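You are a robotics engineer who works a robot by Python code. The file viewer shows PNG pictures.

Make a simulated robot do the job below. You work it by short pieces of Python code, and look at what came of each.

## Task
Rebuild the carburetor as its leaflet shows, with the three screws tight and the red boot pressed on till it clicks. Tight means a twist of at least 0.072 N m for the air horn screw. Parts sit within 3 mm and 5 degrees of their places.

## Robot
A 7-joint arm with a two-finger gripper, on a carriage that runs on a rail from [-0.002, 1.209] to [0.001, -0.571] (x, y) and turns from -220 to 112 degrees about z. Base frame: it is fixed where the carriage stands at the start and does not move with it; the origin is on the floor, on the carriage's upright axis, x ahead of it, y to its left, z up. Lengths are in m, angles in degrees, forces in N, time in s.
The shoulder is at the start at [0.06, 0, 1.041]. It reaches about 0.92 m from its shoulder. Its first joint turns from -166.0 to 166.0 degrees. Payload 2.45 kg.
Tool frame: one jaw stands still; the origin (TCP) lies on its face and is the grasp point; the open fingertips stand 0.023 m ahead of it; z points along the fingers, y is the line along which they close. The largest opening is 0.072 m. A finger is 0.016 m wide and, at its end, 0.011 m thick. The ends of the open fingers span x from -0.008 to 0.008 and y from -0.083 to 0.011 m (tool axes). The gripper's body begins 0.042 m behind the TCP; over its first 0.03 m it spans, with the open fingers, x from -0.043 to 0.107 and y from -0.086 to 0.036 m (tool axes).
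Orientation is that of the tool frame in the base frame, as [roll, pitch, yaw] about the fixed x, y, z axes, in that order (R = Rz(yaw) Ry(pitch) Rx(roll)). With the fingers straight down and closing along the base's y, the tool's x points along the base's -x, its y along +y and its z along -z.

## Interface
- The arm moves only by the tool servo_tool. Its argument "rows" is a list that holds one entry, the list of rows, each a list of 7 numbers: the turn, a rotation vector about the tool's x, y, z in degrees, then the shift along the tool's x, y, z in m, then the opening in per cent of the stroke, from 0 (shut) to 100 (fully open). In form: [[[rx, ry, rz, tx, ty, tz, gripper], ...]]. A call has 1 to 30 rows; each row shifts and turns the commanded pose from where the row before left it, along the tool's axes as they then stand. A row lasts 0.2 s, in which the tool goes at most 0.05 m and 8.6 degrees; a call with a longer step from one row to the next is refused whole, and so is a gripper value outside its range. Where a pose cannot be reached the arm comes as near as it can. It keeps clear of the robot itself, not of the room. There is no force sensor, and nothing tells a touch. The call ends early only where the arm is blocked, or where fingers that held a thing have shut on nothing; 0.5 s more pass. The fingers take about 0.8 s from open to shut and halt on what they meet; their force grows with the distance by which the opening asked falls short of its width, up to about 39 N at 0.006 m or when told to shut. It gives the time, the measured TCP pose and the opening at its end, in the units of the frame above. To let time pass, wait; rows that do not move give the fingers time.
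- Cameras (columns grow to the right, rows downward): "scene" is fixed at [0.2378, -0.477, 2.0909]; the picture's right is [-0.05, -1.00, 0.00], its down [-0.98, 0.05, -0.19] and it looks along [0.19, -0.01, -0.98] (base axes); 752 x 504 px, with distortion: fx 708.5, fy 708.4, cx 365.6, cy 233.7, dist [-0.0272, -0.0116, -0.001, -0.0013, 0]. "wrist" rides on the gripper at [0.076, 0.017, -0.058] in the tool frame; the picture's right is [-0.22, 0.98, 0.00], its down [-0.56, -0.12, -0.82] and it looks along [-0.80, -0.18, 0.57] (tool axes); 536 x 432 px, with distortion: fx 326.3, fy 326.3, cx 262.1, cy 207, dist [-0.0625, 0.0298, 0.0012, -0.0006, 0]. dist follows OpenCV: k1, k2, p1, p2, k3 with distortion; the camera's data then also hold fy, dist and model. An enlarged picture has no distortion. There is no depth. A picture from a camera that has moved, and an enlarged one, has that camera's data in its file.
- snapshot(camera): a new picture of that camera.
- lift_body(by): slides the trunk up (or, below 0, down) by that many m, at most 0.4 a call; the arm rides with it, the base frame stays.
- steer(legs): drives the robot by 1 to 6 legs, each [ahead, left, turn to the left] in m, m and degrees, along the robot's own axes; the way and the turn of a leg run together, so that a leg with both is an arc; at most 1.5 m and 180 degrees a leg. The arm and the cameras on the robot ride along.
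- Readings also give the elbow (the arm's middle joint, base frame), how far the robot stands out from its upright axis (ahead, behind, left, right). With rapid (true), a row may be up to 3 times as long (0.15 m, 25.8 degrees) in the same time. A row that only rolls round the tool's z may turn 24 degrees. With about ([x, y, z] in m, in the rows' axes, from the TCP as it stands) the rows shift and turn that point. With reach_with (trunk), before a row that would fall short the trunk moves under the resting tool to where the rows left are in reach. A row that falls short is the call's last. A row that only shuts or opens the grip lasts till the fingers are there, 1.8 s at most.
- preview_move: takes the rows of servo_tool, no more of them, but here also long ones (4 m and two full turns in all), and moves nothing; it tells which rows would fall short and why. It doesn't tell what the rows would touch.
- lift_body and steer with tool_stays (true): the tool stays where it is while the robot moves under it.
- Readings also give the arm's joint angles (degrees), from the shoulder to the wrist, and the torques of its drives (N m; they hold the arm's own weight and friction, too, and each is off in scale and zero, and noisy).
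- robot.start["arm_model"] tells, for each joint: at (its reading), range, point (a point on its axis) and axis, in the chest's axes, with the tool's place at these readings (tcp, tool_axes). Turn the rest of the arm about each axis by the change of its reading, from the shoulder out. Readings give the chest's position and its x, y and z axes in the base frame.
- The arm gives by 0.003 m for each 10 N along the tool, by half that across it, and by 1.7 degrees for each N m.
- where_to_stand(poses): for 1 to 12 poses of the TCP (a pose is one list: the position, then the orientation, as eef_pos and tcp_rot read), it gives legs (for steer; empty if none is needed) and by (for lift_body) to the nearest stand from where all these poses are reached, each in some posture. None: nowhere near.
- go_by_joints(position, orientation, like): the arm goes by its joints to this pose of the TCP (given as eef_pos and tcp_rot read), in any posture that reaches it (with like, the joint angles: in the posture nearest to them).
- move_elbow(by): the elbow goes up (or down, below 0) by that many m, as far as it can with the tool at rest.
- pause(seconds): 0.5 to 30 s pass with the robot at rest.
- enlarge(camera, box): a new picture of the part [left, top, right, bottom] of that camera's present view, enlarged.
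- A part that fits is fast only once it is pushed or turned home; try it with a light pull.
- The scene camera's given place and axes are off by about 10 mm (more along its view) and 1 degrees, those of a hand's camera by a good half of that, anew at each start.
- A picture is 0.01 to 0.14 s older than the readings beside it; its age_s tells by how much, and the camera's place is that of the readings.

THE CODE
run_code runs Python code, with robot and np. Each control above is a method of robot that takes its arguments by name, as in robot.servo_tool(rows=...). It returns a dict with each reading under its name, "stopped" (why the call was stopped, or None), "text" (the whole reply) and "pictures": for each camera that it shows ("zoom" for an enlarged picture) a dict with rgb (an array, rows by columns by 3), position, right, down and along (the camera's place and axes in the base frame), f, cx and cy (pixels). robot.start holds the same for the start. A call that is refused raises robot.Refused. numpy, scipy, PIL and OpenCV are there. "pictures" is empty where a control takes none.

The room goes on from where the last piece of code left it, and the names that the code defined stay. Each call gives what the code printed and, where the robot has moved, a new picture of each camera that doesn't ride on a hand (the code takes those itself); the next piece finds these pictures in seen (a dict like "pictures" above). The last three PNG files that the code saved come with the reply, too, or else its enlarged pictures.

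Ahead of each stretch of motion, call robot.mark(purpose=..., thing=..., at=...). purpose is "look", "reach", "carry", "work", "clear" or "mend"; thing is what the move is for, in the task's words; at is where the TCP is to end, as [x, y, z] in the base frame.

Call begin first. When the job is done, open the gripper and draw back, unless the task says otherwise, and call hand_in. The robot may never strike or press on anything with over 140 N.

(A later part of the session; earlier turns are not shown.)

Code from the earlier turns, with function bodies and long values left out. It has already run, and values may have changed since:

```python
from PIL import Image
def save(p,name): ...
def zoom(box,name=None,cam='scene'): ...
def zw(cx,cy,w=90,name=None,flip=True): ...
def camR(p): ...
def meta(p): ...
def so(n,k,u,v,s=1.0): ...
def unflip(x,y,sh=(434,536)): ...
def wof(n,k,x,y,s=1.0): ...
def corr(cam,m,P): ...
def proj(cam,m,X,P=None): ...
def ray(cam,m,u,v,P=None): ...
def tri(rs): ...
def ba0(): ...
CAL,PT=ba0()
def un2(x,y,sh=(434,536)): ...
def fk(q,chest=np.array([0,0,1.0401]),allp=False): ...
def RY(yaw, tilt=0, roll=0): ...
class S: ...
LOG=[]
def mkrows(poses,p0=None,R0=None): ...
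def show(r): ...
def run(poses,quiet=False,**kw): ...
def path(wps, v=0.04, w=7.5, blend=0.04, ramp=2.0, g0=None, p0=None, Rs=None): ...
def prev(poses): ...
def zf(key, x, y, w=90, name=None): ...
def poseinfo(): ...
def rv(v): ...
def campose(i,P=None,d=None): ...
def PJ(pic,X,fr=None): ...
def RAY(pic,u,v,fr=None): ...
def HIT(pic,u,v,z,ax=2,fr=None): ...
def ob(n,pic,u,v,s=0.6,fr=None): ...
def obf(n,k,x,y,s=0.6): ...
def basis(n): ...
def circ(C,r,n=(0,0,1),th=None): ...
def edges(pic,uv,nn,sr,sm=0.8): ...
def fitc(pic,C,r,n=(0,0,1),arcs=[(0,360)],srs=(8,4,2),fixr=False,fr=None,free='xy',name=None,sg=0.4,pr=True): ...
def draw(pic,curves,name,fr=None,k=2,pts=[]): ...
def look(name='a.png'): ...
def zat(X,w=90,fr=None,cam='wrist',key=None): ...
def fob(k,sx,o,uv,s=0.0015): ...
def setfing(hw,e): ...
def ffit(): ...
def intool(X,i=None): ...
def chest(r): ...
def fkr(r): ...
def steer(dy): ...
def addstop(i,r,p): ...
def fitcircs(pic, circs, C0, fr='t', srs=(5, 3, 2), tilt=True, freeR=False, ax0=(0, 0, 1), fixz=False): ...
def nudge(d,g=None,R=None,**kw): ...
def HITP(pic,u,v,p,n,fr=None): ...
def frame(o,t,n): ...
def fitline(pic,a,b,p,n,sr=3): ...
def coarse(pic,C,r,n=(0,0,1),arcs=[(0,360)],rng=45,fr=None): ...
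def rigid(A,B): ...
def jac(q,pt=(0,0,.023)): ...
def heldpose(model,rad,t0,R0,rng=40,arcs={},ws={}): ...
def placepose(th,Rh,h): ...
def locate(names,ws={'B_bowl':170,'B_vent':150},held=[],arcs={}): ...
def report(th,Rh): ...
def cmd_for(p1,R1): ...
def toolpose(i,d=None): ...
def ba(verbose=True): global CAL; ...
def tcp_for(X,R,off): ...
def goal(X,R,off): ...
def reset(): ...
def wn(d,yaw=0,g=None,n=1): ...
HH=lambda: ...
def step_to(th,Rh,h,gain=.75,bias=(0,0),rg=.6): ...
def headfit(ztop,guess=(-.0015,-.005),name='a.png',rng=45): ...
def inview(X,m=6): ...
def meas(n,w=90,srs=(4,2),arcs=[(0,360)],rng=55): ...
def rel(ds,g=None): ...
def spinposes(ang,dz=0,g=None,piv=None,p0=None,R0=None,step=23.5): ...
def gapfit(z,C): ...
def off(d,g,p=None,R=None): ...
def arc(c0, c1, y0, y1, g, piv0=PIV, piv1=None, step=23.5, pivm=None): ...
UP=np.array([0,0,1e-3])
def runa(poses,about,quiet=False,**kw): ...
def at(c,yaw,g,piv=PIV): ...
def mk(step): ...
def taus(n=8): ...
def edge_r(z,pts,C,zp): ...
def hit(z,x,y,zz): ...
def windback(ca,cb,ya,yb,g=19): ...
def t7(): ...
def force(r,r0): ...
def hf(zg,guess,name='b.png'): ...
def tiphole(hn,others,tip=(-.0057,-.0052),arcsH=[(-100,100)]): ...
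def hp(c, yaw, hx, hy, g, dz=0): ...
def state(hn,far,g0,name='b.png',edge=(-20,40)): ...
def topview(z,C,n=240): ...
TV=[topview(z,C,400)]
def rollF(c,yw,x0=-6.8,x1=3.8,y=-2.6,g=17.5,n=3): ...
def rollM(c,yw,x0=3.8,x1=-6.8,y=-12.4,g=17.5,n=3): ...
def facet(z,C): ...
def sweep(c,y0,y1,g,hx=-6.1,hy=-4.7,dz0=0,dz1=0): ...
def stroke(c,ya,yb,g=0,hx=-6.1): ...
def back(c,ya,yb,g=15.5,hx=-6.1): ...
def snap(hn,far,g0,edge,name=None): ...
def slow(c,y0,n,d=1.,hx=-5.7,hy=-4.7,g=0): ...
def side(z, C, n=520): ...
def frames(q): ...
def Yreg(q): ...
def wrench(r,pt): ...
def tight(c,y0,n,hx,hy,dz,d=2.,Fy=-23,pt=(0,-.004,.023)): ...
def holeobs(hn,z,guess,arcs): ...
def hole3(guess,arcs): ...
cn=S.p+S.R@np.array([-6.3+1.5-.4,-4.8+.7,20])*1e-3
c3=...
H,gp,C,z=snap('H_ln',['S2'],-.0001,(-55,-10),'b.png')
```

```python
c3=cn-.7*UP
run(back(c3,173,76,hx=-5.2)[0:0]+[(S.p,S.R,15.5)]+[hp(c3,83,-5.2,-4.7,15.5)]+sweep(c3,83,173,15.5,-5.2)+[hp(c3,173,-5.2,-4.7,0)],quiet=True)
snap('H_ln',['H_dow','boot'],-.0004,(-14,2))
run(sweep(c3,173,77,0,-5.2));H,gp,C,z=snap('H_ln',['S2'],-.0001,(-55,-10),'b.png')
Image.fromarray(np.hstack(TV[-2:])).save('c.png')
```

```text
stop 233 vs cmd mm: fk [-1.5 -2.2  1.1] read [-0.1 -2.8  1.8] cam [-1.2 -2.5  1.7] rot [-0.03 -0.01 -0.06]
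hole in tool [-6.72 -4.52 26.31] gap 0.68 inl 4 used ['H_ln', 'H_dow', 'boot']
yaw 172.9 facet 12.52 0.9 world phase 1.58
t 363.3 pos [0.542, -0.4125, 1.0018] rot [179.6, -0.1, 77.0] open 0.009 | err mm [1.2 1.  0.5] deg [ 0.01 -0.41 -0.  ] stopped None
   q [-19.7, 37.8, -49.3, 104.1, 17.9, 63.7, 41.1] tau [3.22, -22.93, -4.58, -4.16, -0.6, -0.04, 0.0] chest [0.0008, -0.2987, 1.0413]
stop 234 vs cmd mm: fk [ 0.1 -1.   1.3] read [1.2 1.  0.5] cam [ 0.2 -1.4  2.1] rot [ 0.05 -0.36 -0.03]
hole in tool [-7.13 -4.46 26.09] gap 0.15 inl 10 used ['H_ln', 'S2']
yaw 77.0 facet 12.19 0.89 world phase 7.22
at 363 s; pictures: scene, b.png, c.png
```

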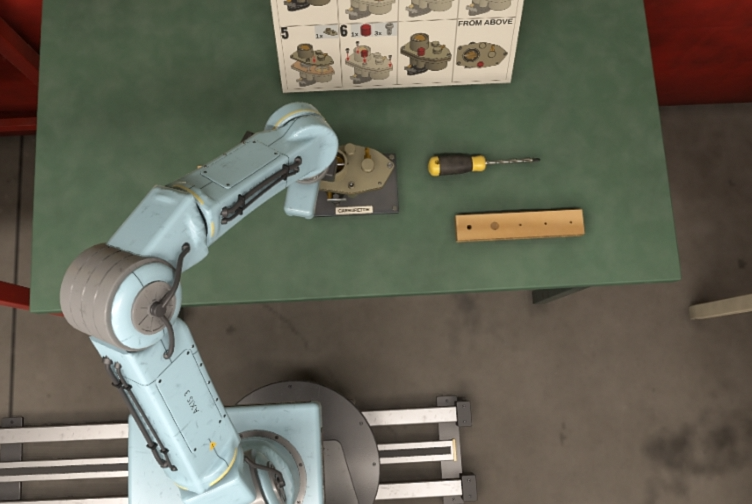

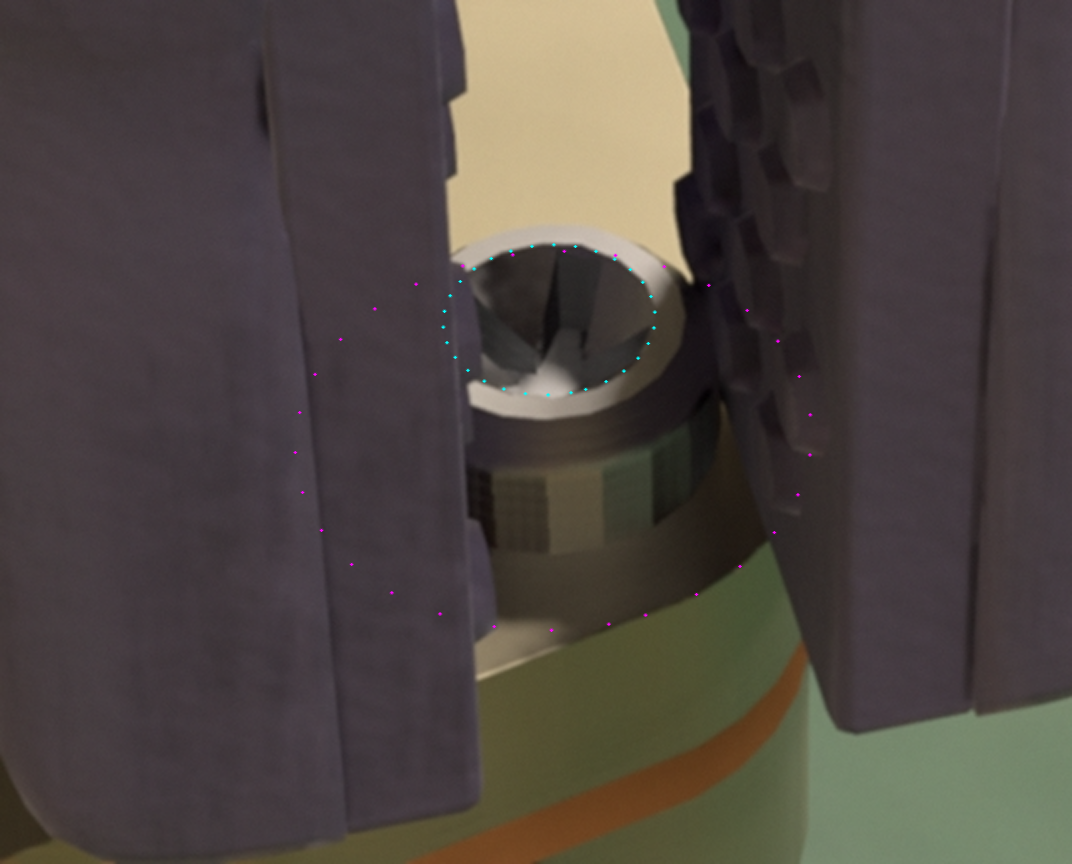

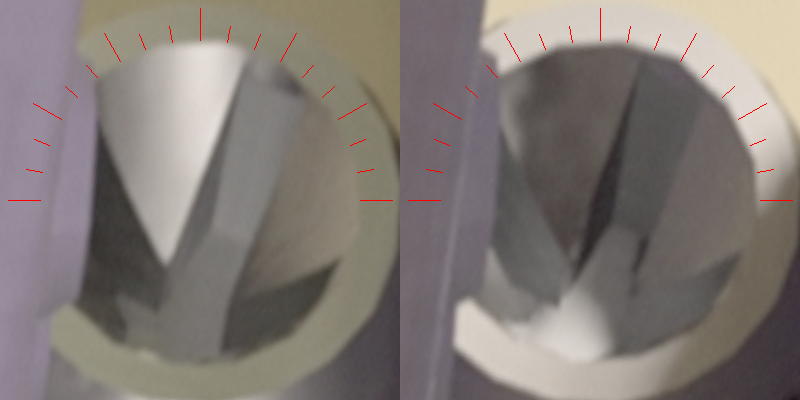

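```python
for i in [216,223,229,230,231,232,233,234]:
    r=LOG[i-1][2];w=wrench(r,(-.005,-.004,.023));R=LOG[i-1][1];print(i,w.round(2),'world',(R@w[:3]).round(1),r['chest position'],r['chest axes'][0])
```

```text
216 [-0.58 -0.44  5.99 -0.  ] world [-0.5 -0.5 -6. ] [0.0003, -0.297, 1.04] [1.0, 0.0076, 0.0001]
223 [0.64 0.23 2.79 0.03] world [ 0.4  0.6 -2.8] [0.001, -0.2989, 1.0414] [1.0, 0.0076, 0.0]
229 [-2.08 -2.49  6.42 -0.01] world [-2.9 -1.4 -6.4] [0.001, -0.2987, 1.0405] [1.0, 0.0077, -0.0001]
230 [-4.01 -3.54  6.64 -0.06] world [-4.4 -3.  -6.6] [0.0012, -0.2985, 1.0405] [1.0, 0.0077, -0.0003]
231 [ 0.64  0.34  2.87 -0.01] world [-0.6  0.4 -2.9] [0.0008, -0.2988, 1.0412] [1.0, 0.0076, 0.0001]
232 [-3.03 -1.78  2.14 -0.04] world [-2.5 -2.5 -2.1] [0.0011, -0.2985, 1.0413] [1.0, 0.0077, -0.0002]
233 [-0.29  0.82  3.9  -0.02] world [ 0.4  0.8 -3.9] [0.0005, -0.2979, 1.0414] [1.0, 0.0076, 0.0001]
234 [-3.89 -2.43  6.16 -0.02] world [-3.2 -3.2 -6.2] [0.0008, -0.2987, 1.0413] [1.0, 0.0077, -0.0002]
at 363 s; pictures: none, as the robot has not moved
```

```python
c3=cn+[.0012,.0002,-.0005]
def back2(c,ya,yb,hx,g=17.5):
    ys=np.linspace(yb+7,ya-5,7)
    return [(S.p,S.R,g),hp(c,yb,hx,-6.3,g,.2)]+[hp(c,y,hx,-6.3,g,.2) for y in ys]+[hp(c,ya,hx,-4.9,g,.1)]*2+[hp(c,ya,hx,-4.9,0,.1)]
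run(back2(c3,171,77,-5.7),quiet=True)
snap('H_ln',['H_dow','boot'],-.0004,(-14,2))
run(sweep(c3,171,77,0,-5.7));print(wrench(S.last,(-.005,-.004,.023)).round(2));H,gp,C,z=snap('H_ln',['S2'],-.0001,(-55,-10),'b.png')
Image.fromarray(np.hstack(TV[-3:])).save('c.png')
```

```text
stop 235 vs cmd mm: fk [-1.3 -4.2  1.9] read [-0.5 -3.3  0.4] cam [-0.8 -4.9  1.5] rot [-0.04 -0.1  -0.12]
hole in tool [-5.62 -4.37 26.59] gap 0.36 inl 5 used ['H_ln', 'H_dow', 'boot']
yaw 170.9 facet 17.03 0.91 world phase 8.15
t 368.7 pos [0.5423, -0.4146, 1.0022] rot [180.0, 0.0, 77.1] open 0.0073 | err mm [ 0.2 -1.8  0.7] deg [-0.  -0.   0.1] stopped None
   q [-19.5, 37.9, -49.1, 103.8, 17.3, 64.0, 41.4] tau [2.01, -23.72, -3.35, -5.12, 0.07, 0.24, -0.02] chest [0.0006, -0.299, 1.0418]
[-0.62 -0.82  5.3  -0.03]
stop 236 vs cmd mm: fk [-1.1 -2.7  1.6] read [ 0.2 -1.8  0.7] cam [-0.7 -3.   2. ] rot [-0.   -0.   -0.01]
hole in tool [-6.21 -4.56 26.28] gap -0.1 inl 11 used ['H_ln', 'S2']
yaw 77.0 facet 13.32 0.89 world phase 8.33
at 369 s; pictures: scene, b.png, c.png
```

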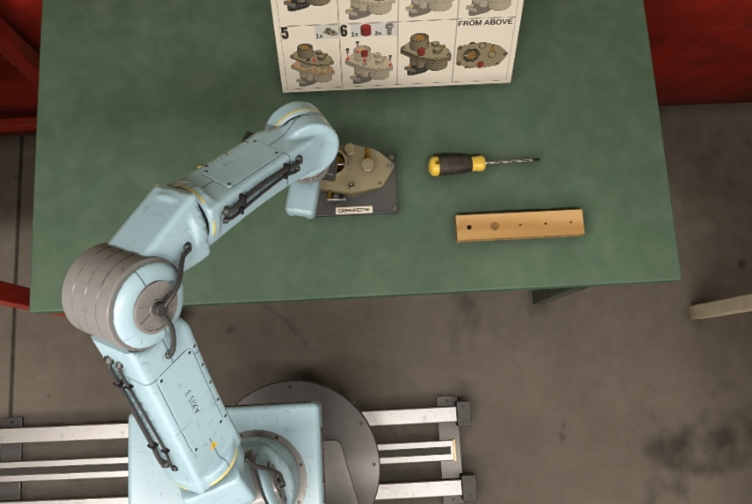

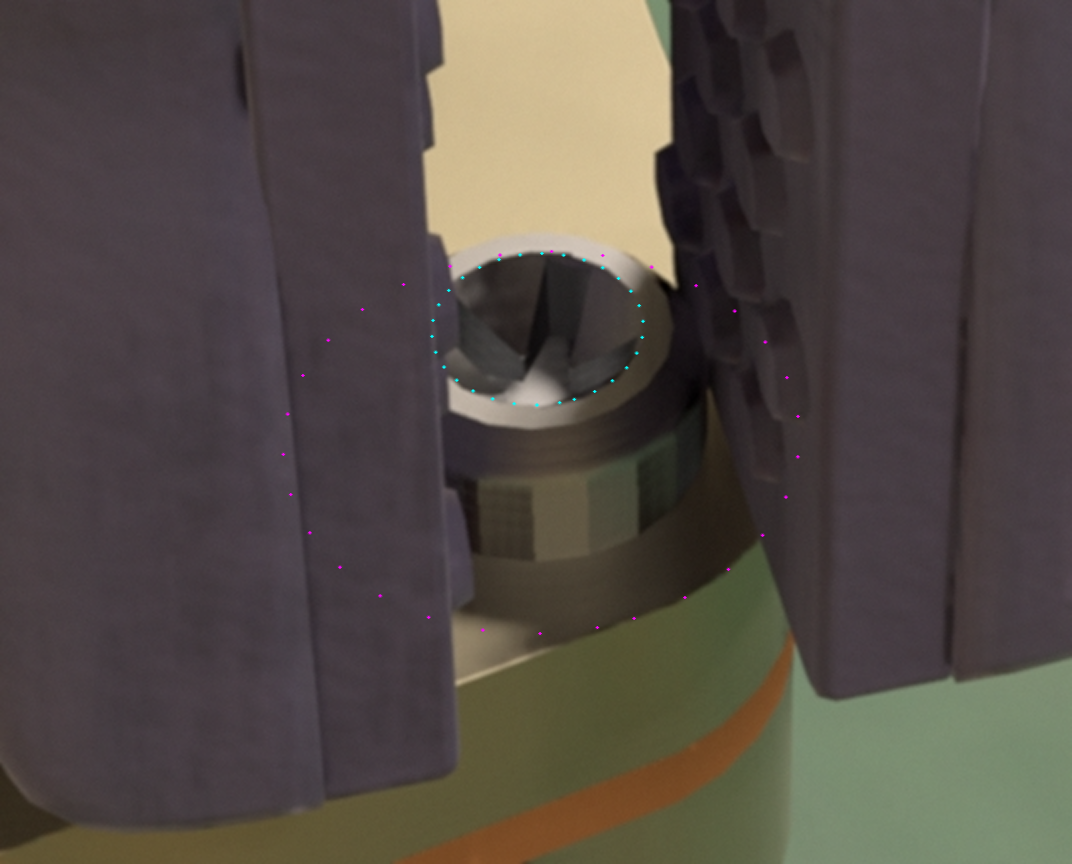

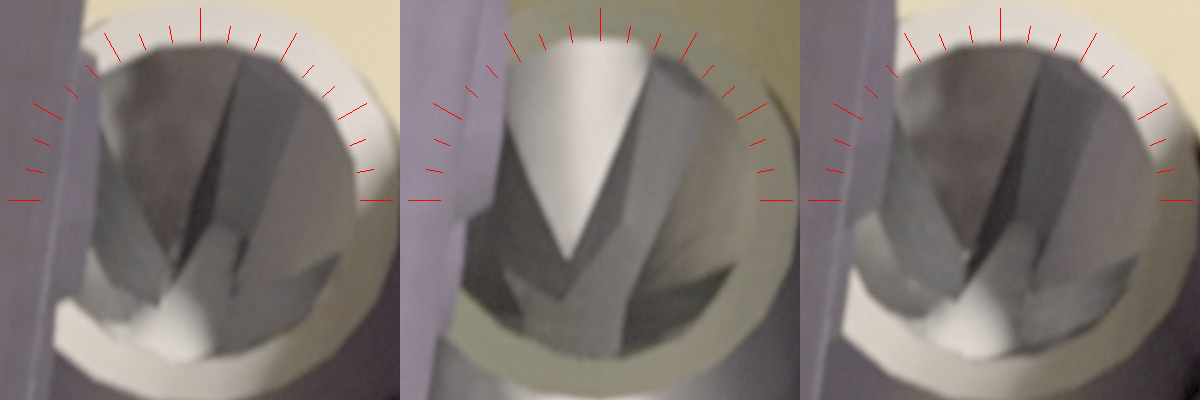

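```python
c3=cn+[.0010,.0004,-.0013]
ys=np.linspace(84,159,6);hxs=np.linspace(-5.2,-2.8,6)
run([(S.p,S.R,17.5),hp(c3,77,-5.5,-6.3,17.5,.8)]+[hp(c3,y,x,-6.3,17.5,.5) for y,x in zip(ys,hxs)]+[hp(c3,163,-2.6,-4.9,17.5)]*2+[hp(c3,163,-2.6,-4.9,0)])
print(wrench(S.last,(-.001,-.004,.023)).round(2))
H,gp,C,z=snap('H_ln',['H_dow','boot'],-.0004,(-20,5),'b.png')
Image.fromarray(np.hstack(TV[-2:])).save('c.png')
```

```text
t 371.8 pos [0.5349, -0.4135, 1.0021] rot [179.9, 0.1, 163.2] open 0.0075 | err mm [-2.4 -2.   1.4] deg [ 0.07 -0.12  0.2 ] stopped None
   q [-3.5, 30.4, -24.4, 105.2, 1.9, 55.7, -26.9] tau [1.27, -25.67, -1.42, -6.96, 0.18, -0.03, 0.01] chest [0.0006, -0.2991, 1.0415]
[-0.24  0.45  1.02 -0.01]
stop 237 vs cmd mm: fk [-2.  -3.6  1.5] read [-2.4 -2.   1.4] cam [-1.  -3.5 -0.1] rot [ 0.15 -0.21  0.21]
hole in tool [-3.63 -4.58 25.02] gap 0.2 inl 8 used ['H_ln', 'H_dow', 'boot']
yaw 163.2 facet 6.03 0.85 world phase 4.82
at 372 s; pictures: scene, b.png, c.png
```

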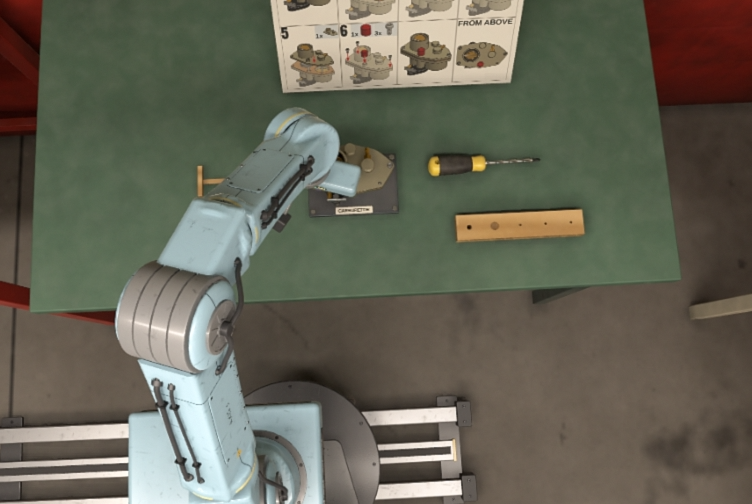

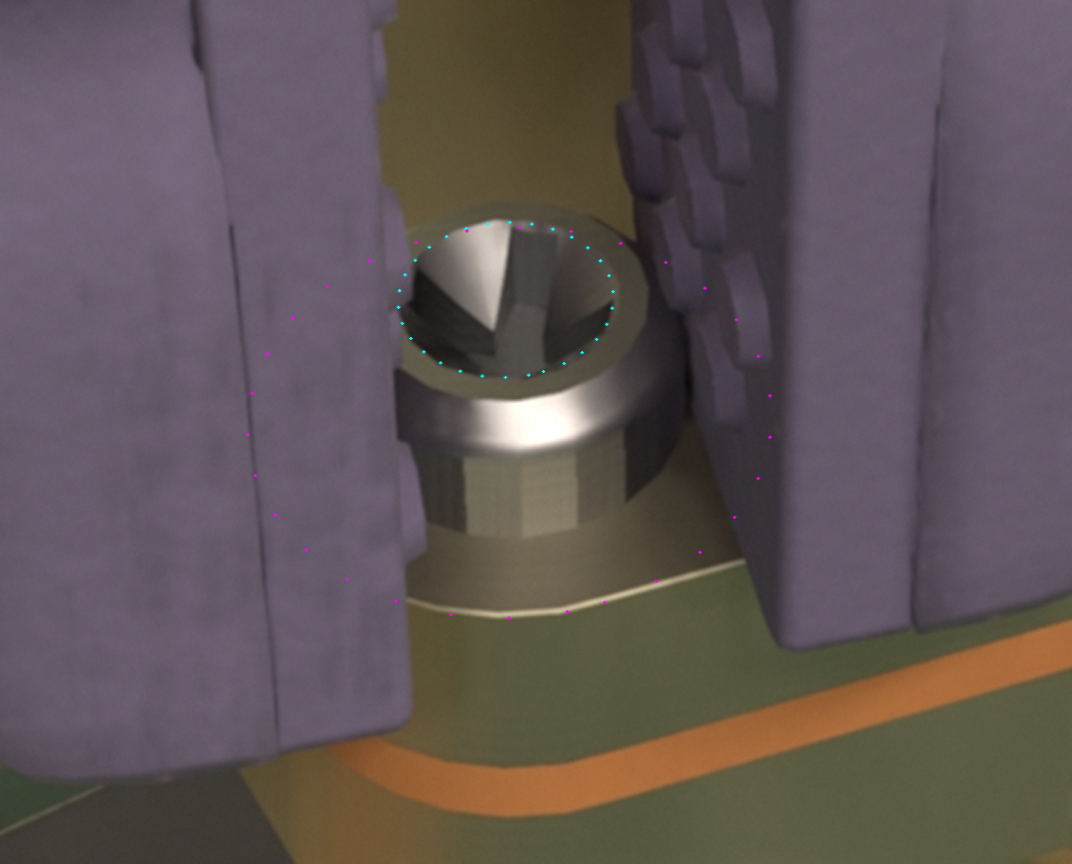

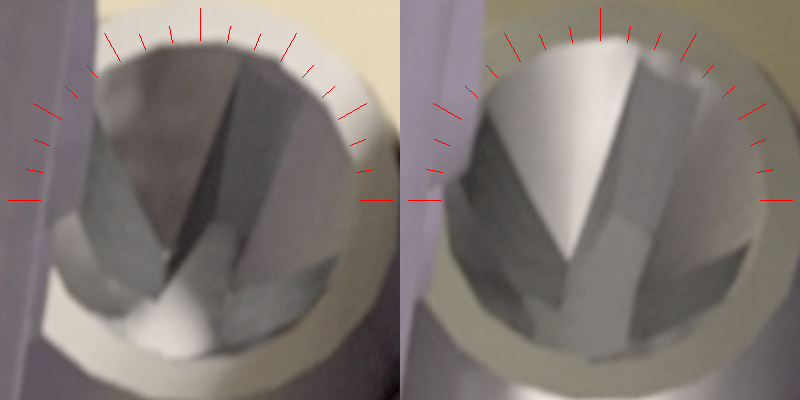

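```python
c3=c3+RY(163)@np.array([-.9,0,0])*1e-3
run([hp(c3,y,-3.5,-4.7,0) for y in [155,142,133,133]]);print(wrench(S.last,(-.002,-.004,.023)).round(2))
H,gp,C,z=snap('H_ln',['S2','S1','H_dow'],-.0002,(-25,25),'b.png')
Image.fromarray(np.hstack(TV[-2:])).save('c.png')
```

```text
t 372.8 pos [0.5376, -0.4144, 1.0021] rot [179.9, 0.0, 133.2] open 0.0075 | err mm [-1.9 -2.5  1.4] deg [ 0.07 -0.07  0.2 ] stopped None
   q [-9.1, 32.3, -32.4, 104.7, 6.8, 57.7, -2.2] tau [1.66, -26.02, -2.03, -6.04, 0.16, 0.23, 0.08] chest [0.0007, -0.299, 1.0416]
[ 1.11 -0.52  0.96  0.06]
stop 238 vs cmd mm: fk [-2.2 -2.9  1. ] read [-1.9 -2.5  1.4] cam [-1.2 -3.4  0.5] rot [ 0.08 -0.05  0.21]
hole in tool [-3.58 -4.71 24.83] gap -0.01 inl 17 used ['H_ln', 'S2', 'H_dow']
yaw 133.2 facet 17.88 0.9 world phase 10.67
at 373 s; pictures: scene, b.png, c.png
```

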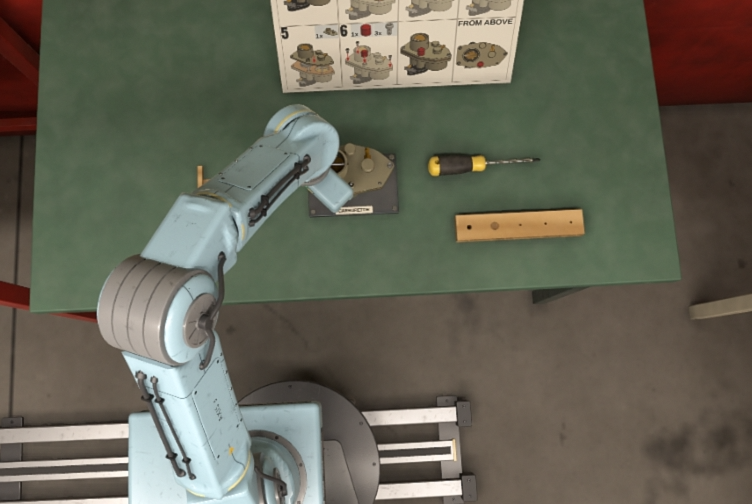

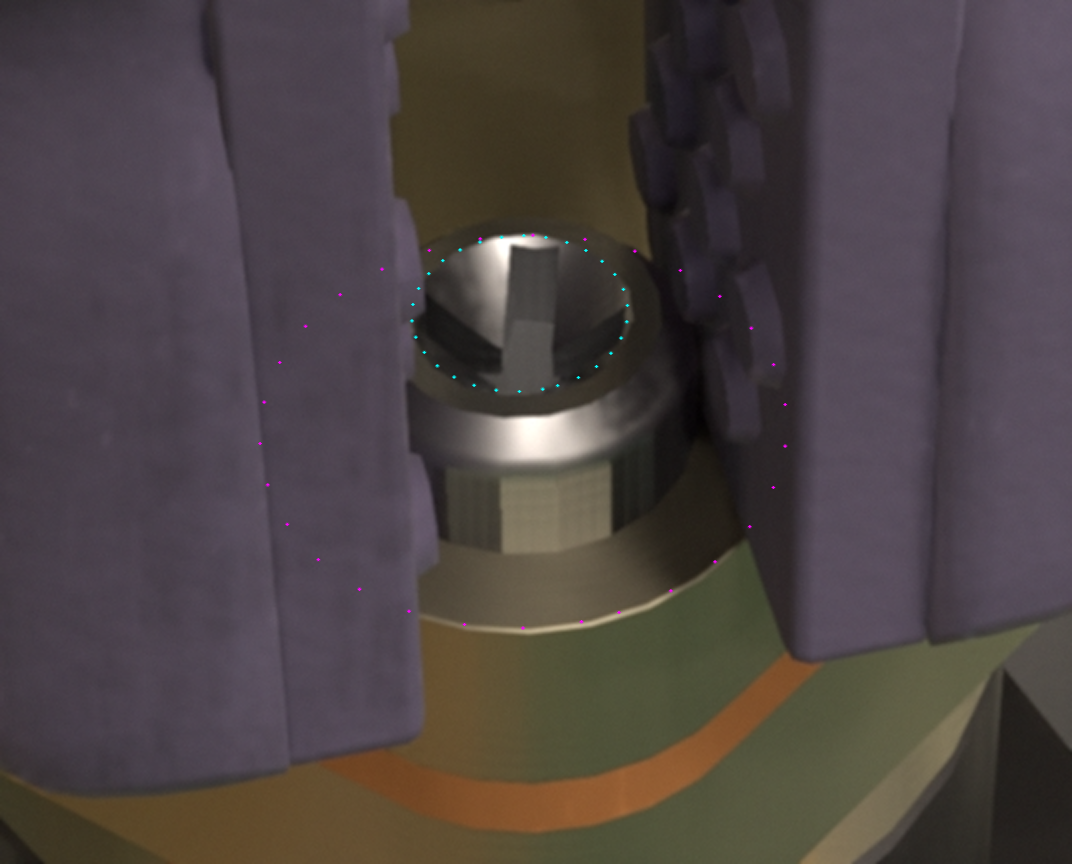

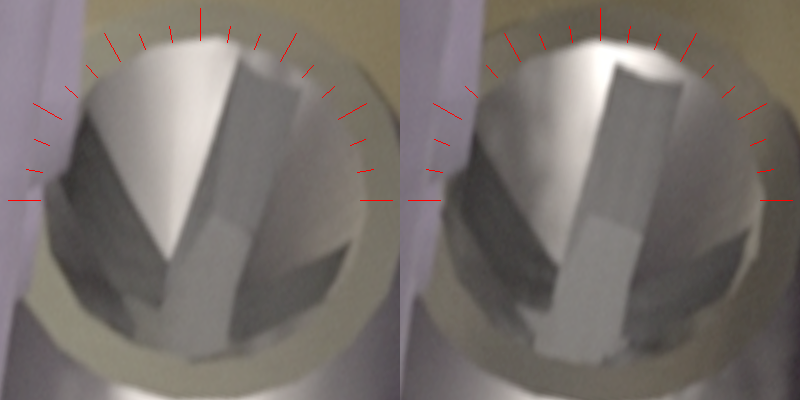

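```python
run([hp(c3,y,-3.3,h,0,.3) for y,h in [(133,-1.5),(132,2),(131,5)]],quiet=True)
hy,o8=tight(c3,131,12,-3.3,5.5,.3,d=2.5,pt=(-.002,-.004,.023))
H,gp,C,z=snap('H_ln',['S2','S1','H_dow'],-.0002,(-40,5),'b.png')
Image.fromarray(np.hstack(TV[-2:])).save('c.png')
```

```text
[[129.3   126.8   124.4   121.9   119.    116.6   114.4   111.6   109.3   106.7   103.8   101.9  ]
 [  4.326   4.744   5.187   4.174   3.5     5.161   5.49    4.207   3.706   3.036   1.428   0.459]
 [-20.455 -22.275 -22.068 -21.265 -24.248 -24.428 -22.955 -23.628 -23.509 -26.225 -23.574 -23.882]
 [  4.222   5.015   4.555   4.823   7.398   6.971   6.864   6.198   7.301   7.012   7.162   7.023]
 [  0.082   0.054   0.042  -0.046   0.055   0.051   0.049   0.046   0.049   0.089   0.06    0.038]
 [  5.5     5.882   5.991   6.13    6.391   6.203   5.989   5.996   5.902   5.825   5.342   5.255]]
stop 251 vs cmd mm: fk [7.3 1.4 1.2] read [7.  1.5 2. ] cam [ 6.2 -0.5  0.6] rot [ 0.31 -1.05  0.88]
hole in tool [-5.37 -4.65 26.09] gap -0.21 inl 12 used ['H_ln', 'S2']
yaw 101.9 facet 11.65 0.89 world phase 17.77
at 379 s; pictures: scene, b.png, c.png
```

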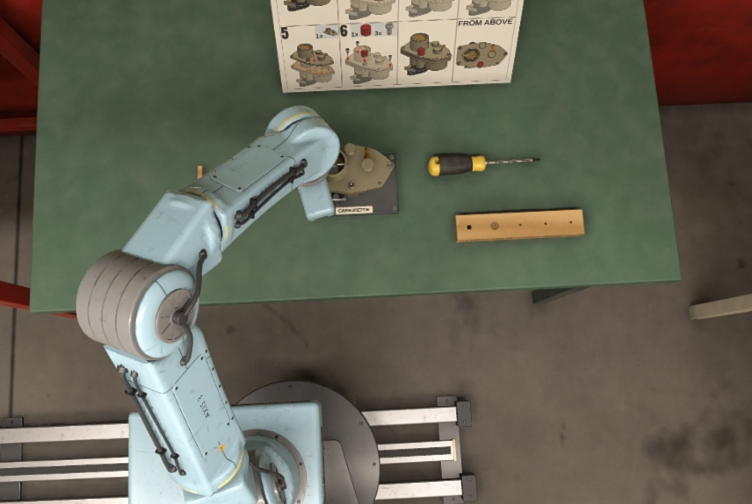

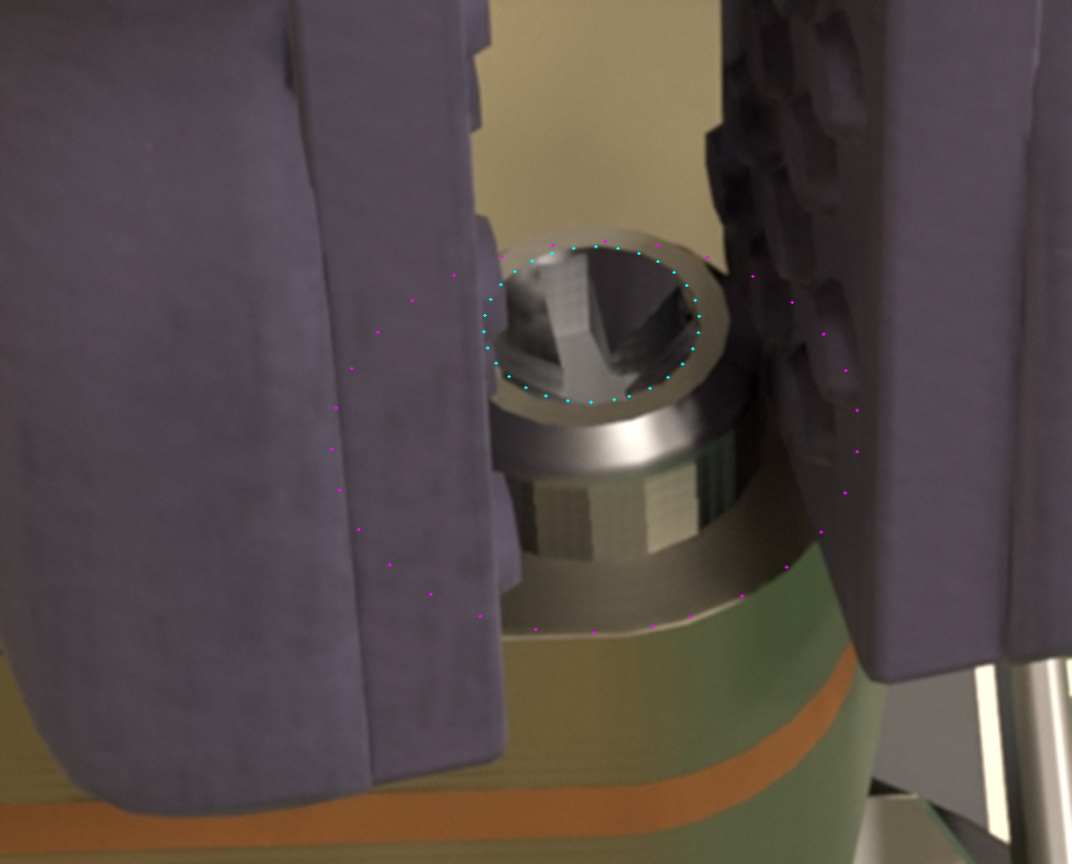

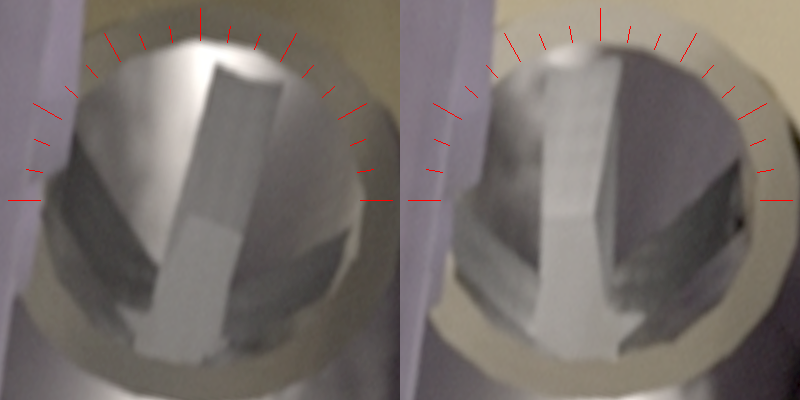

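```python
ys=np.linspace(108,168,5)
ps=[hp(c3,101,-3.8,h,0,.3) for h in [1.5,-2,-4.7,-4.7]]+[hp(c3,101,-3.8,-4.7,17,.3),hp(c3,101,-4.5,-6.1,17,.6)]+[hp(c3,y,-5.2,-6.1,17,.4) for y in ys]+[hp(c3,173,-5.2,-4.9,17,0)]*2+[hp(c3,173,-5.2,-4.9,0,0)]
run(ps);print(wrench(S.last,(-.004,-.004,.023)).round(2))
H,gp,C,z=snap('H_ln',['H_dow','boot'],-.0007,(-14,2),'b.png')
Image.fromarray(np.hstack(TV[-2:])).save('c.png')
```

```text
t 383.4 pos [0.5313, -0.4143, 1.0019] rot [179.9, -0.1, 172.9] open 0.0076 | err mm [-3.5 -2.8  1.2] deg [ 0.11  0.09 -0.1 ] stopped None
   q [-2.4, 29.9, -22.8, 105.6, 0.5, 55.4, -35.2] tau [1.43, -25.7, -0.98, -6.93, 0.22, 0.0, 0.08] chest [-0.0002, -0.297, 1.0409]
[-0.28  0.57  1.    0.06]
stop 252 vs cmd mm: fk [-3.  -1.7  1.1] read [-3.5 -2.8  1.2] cam [-1.1 -4.1 -0. ] rot [ 0.09  0.   -0.1 ]
hole in tool [-5.6  -4.62 25.01] gap 0.29 inl 4 used ['H_ln', 'H_dow', 'boot']
yaw 172.9 facet 10.09 0.91 world phase 17.19
at 383 s; pictures: scene, b.png, c.png
```

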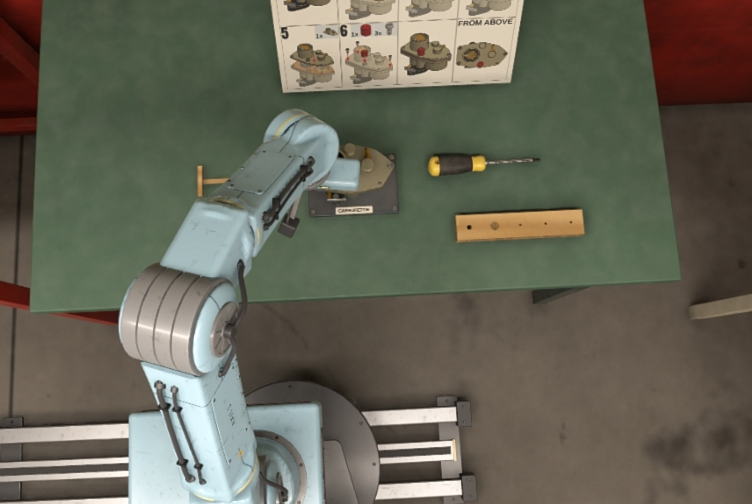

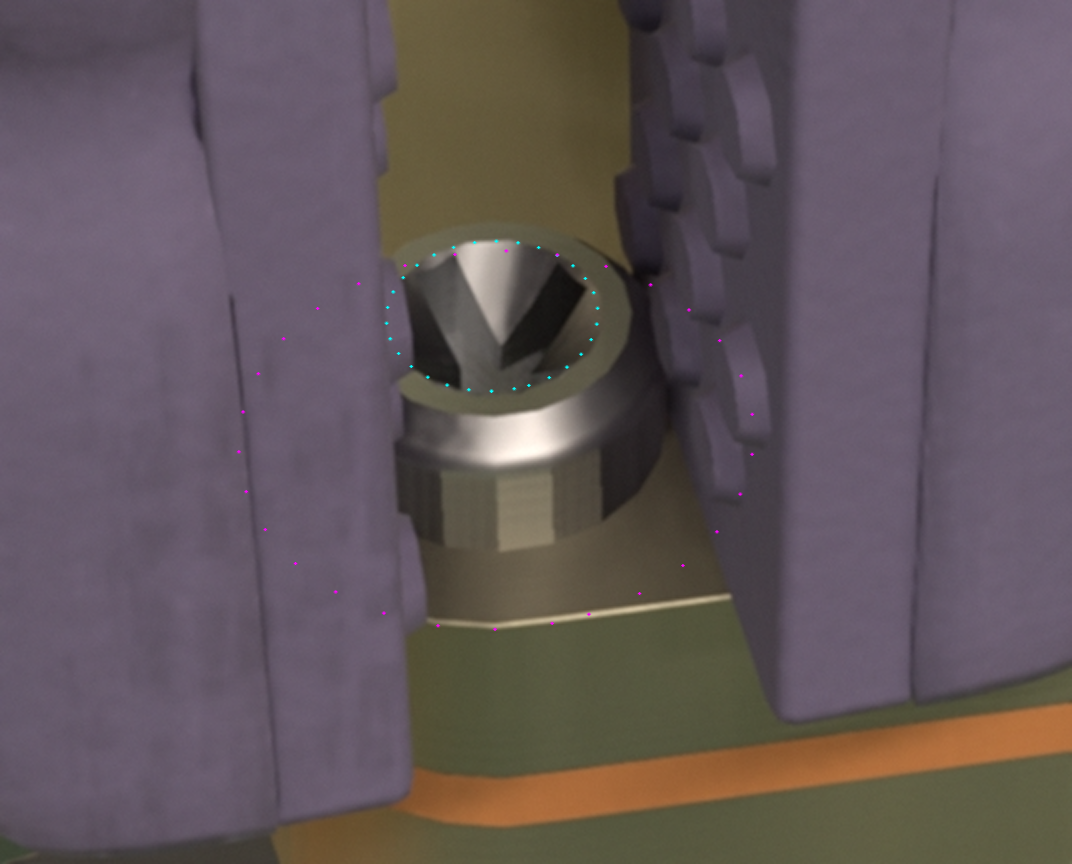

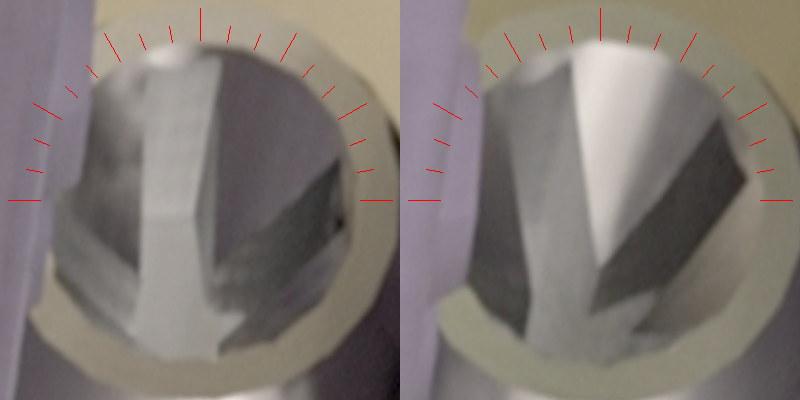

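```python
def tight2(c,y0,n,hx,hy,dz,d=2.5,Fy=-23,pt=(0,-.004,.023)):
    out=[]
    for k in range(n):
        r=run([hp(c,y0-d*(k+1),hx,hy,0,dz)],quiet=True);w=wrench(r,pt);out.append((r['tcp_rot'][2],*w,hx,hy))
        hy=float(np.clip(hy+np.clip(.2*(w[1]-Fy),-1,1),-4,11));hx=float(np.clip(hx+.15*w[0],-8,0))
    out=np.array(out);print(out.T.round(3));return hx,hy,out
run([hp(c3,173,-5.2,h,0,.2) for h in [-1.5,2,5,7.5]],quiet=True);print(wrench(S.last,(-.004,-.004,.023)).round(2))
hx,hy,o9=tight2(c3,173,10,-5.2,8,.2,pt=(-.004,-.004,.023))
H,gp,C,z=snap('H_ln',['H_dow','boot'],-.0007,(-20,20),'b.png')
Image.fromarray(np.hstack(TV[-2:])).save('c.png')
```

```text
[ -2.21 -17.7    0.74  -0.18]
[[171.1   168.8   166.5   164.2   161.6   158.8   156.7   154.1   151.7   149.1  ]
 [ -2.961  -1.577   0.116   1.634   3.057   1.594   1.365  -0.263   1.489   1.043]
 [-19.187 -20.053 -20.792 -21.796 -22.693 -22.405 -22.183 -22.597 -23.826 -22.712]
 [  1.11    4.913   4.498   4.481   4.781   5.786   5.282   6.388   6.394   6.872]
 [ -0.026   0.029   0.055   0.053   0.01    0.015   0.058   0.054   0.065   0.116]
 [ -5.2    -5.644  -5.881  -5.863  -5.618  -5.16   -4.92   -4.716  -4.755  -4.532]
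 [  8.      8.763   9.352   9.794  10.035  10.096  10.215  10.378  10.459  10.294]]
stop 263 vs cmd mm: fk [ 4.6 11.6  1.1] read [ 4.5 10.8  1.2] cam [4.7 8.7 0.9] rot [ 1.33 -0.86  1.08]
hole in tool [-6.05 -4.4  25.73] gap -0.06 inl 14 used ['H_ln', 'H_dow', 'boot']
yaw 149.1 facet 15.97 0.89 world phase 10.89
at 389 s; pictures: scene, b.png, c.png
```

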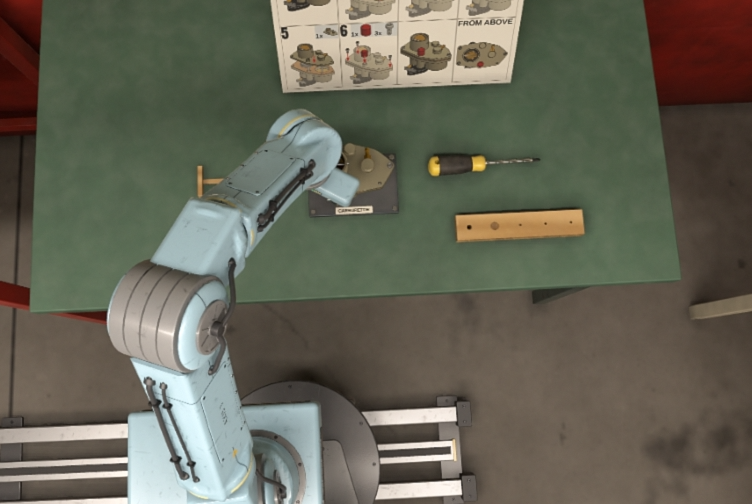

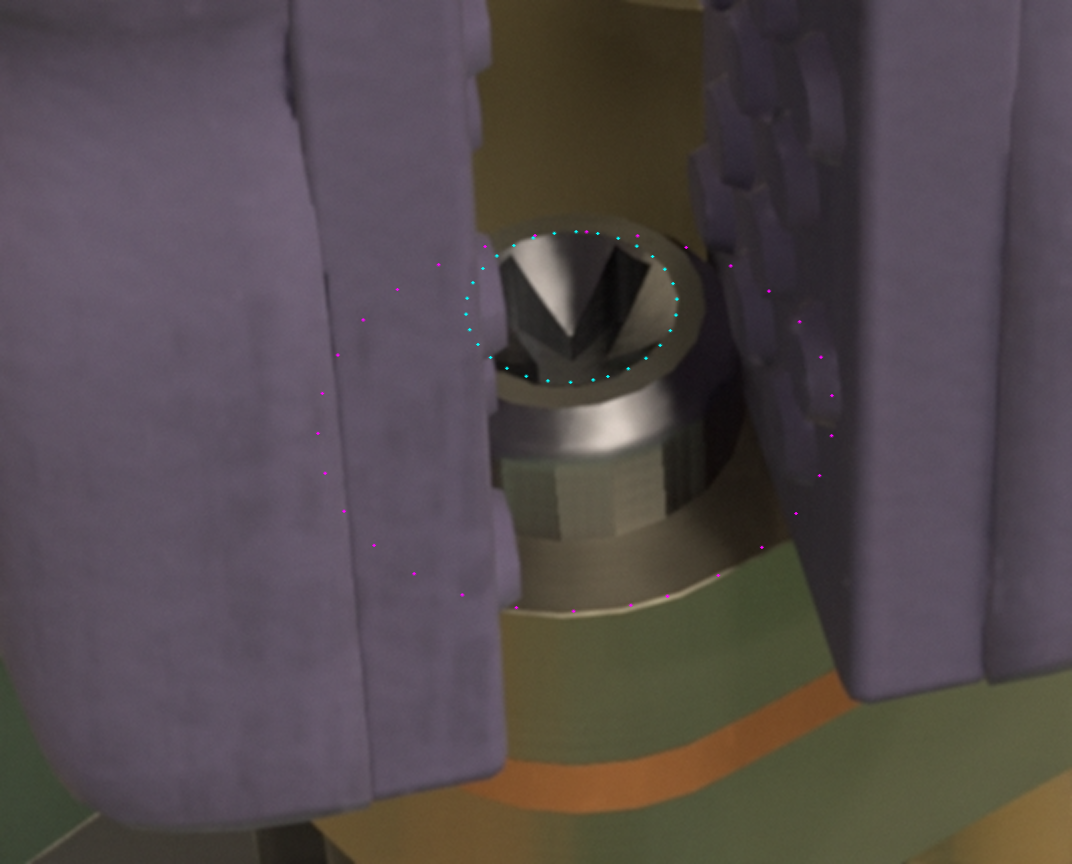

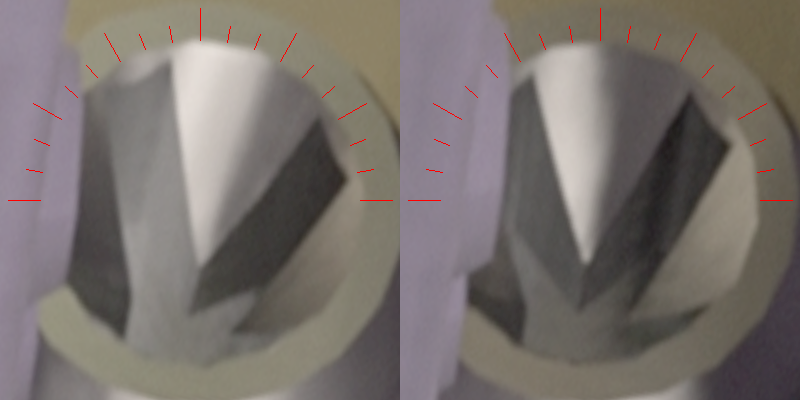

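```python
hx,hy,o10=tight2(c3,148,8,hx,hy,.2,Fy=-25,pt=(-.0043,-.004,.023))
H,gp,C,z=snap('H_ln',['H_dow','boot','S2'],-.0004,(-25,25),'b.png')
Image.fromarray(np.hstack(TV[-2:])).save('c.png')
```

```text
[[146.9   144.2   141.6   139.2   136.5   134.1   131.5   129.1  ]
 [  2.088   0.787   1.683  -1.215   0.605   0.639   0.719   0.24 ]
 [-25.032 -24.994 -26.852 -24.509 -25.336 -27.182 -26.389 -26.526]
 [  3.457   2.824   3.788   2.973   6.318   6.562   6.649   6.478]
 [  0.014   0.013   0.015   0.028  -0.02    0.018  -0.003  -0.016]
 [ -4.375  -4.062  -3.944  -3.692  -3.874  -3.783  -3.687  -3.579]
 [ 10.351  10.345  10.346   9.976  10.074  10.007   9.57    9.293]]
stop 271 vs cmd mm: fk [6.6 8.3 0.6] read [6.  8.8 1.2] cam [5.4 7.6 1.4] rot [ 1.21 -1.29  1.1 ]
hole in tool [-7.12 -4.51 25.75] gap -0.19 inl 16 used ['H_ln', 'H_dow', 'S2']
yaw 129.1 facet 14.14 0.9 world phase 11.04
at 393 s; pictures: scene, b.png, c.png
```

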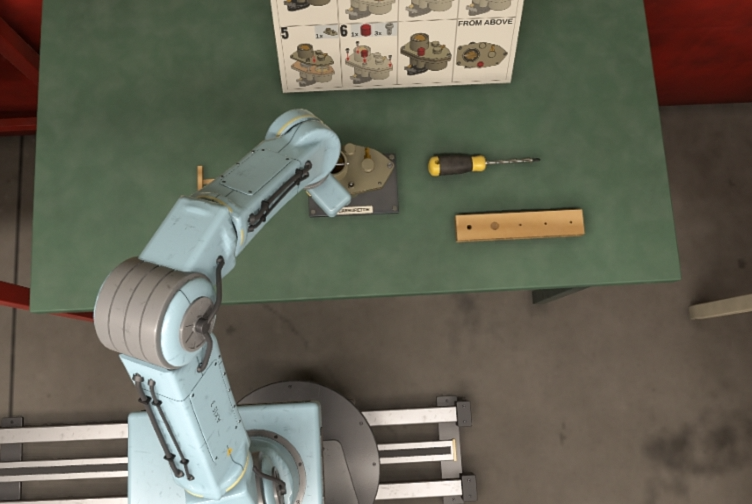

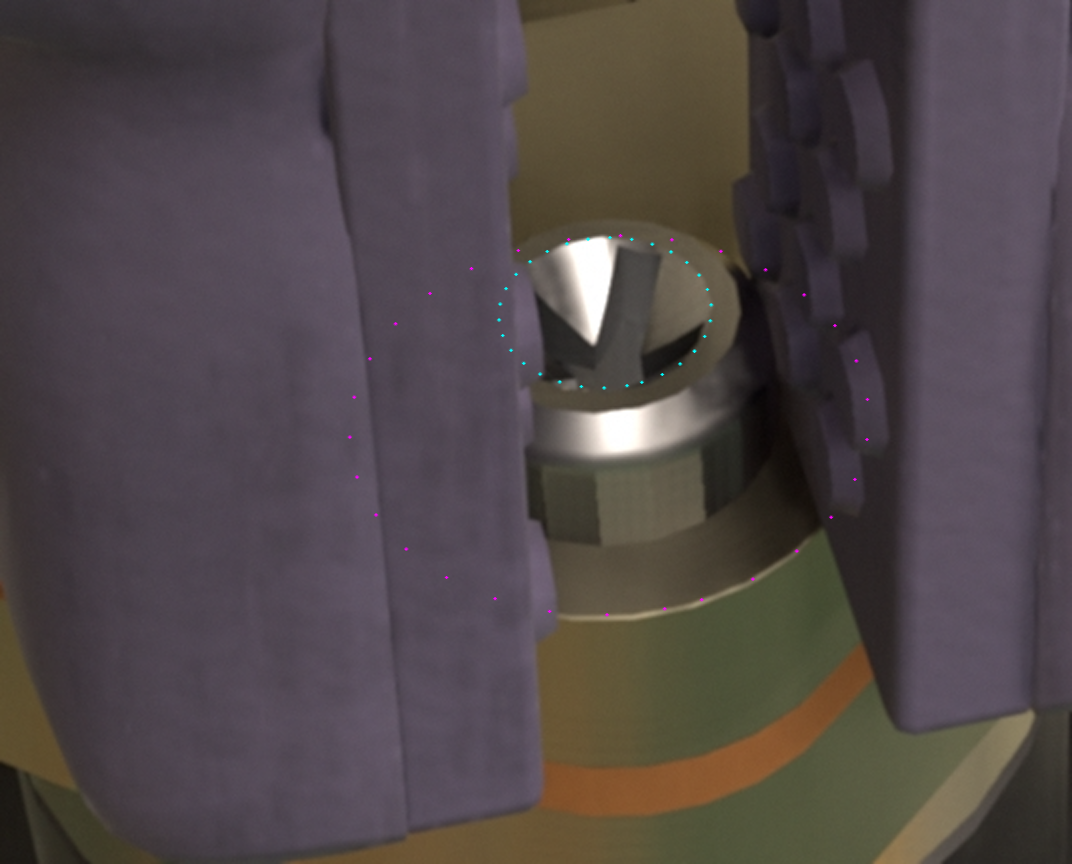

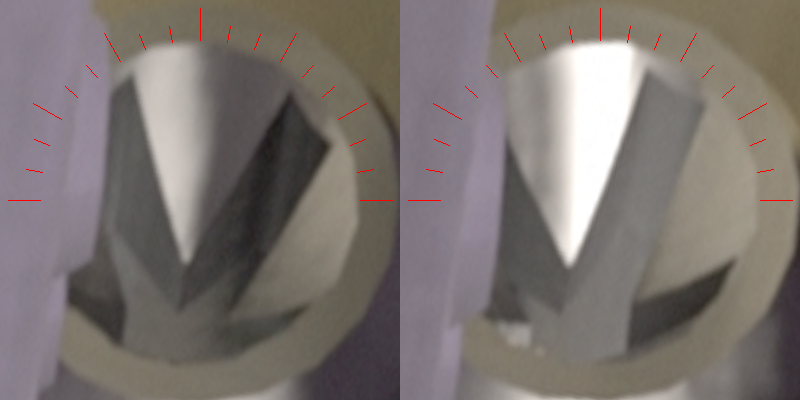

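```python
ps=[hp(c3,128,-5.5,h,0,.2) for h in [5,1,-2.5,-4.7,-4.7]]+[hp(c3,128,-5.5,-4.7,16.5,.2),hp(c3,128,-4.5,-6,16.5,.5)]+[hp(c3,y,x,-6,16.5,.4) for y,x in [(135,-3.2),(147,-2.2),(157,-1.7)]]+[hp(c3,161,-1.7,-4.9,16.5,0)]*2+[hp(c3,161,-1.7,-4.9,0,0)]
run(ps);print(wrench(S.last,(-.0005,-.004,.023)).round(2))
H,gp,C,z=snap('H_ln',['H_dow','boot'],-.0007,(-14,8),'b.png')
Image.fromarray(np.hstack(TV[-2:])).save('c.png')
```

```text
t 396.7 pos [0.5385, -0.4141, 1.0011] rot [179.9, -0.1, 161.0] open 0.0078 | err mm [-0.6 -2.1  0.4] deg [ 0.13  0.06 -0.  ] stopped None
   q [-3.6, 30.8, -24.6, 104.6, 1.7, 56.4, -24.7] tau [1.04, -24.03, -0.81, -6.96, 0.27, 0.22, 0.0] chest [0.0011, -0.2987, 1.0411]
[-0.01  1.37  3.13 -0.02]
stop 272 vs cmd mm: fk [-1.5 -3.   0.8] read [-0.6 -2.1  0.4] cam [-0.8 -5.3 -0.2] rot [ 0.16  0.07 -0.05]
hole in tool [-1.81 -4.63 24.89] gap -0.09 inl 8 used ['H_ln', 'H_dow', 'boot']
yaw 161.0 facet 8.12 0.91 world phase 9.17
at 397 s; pictures: scene, b.png, c.png
```

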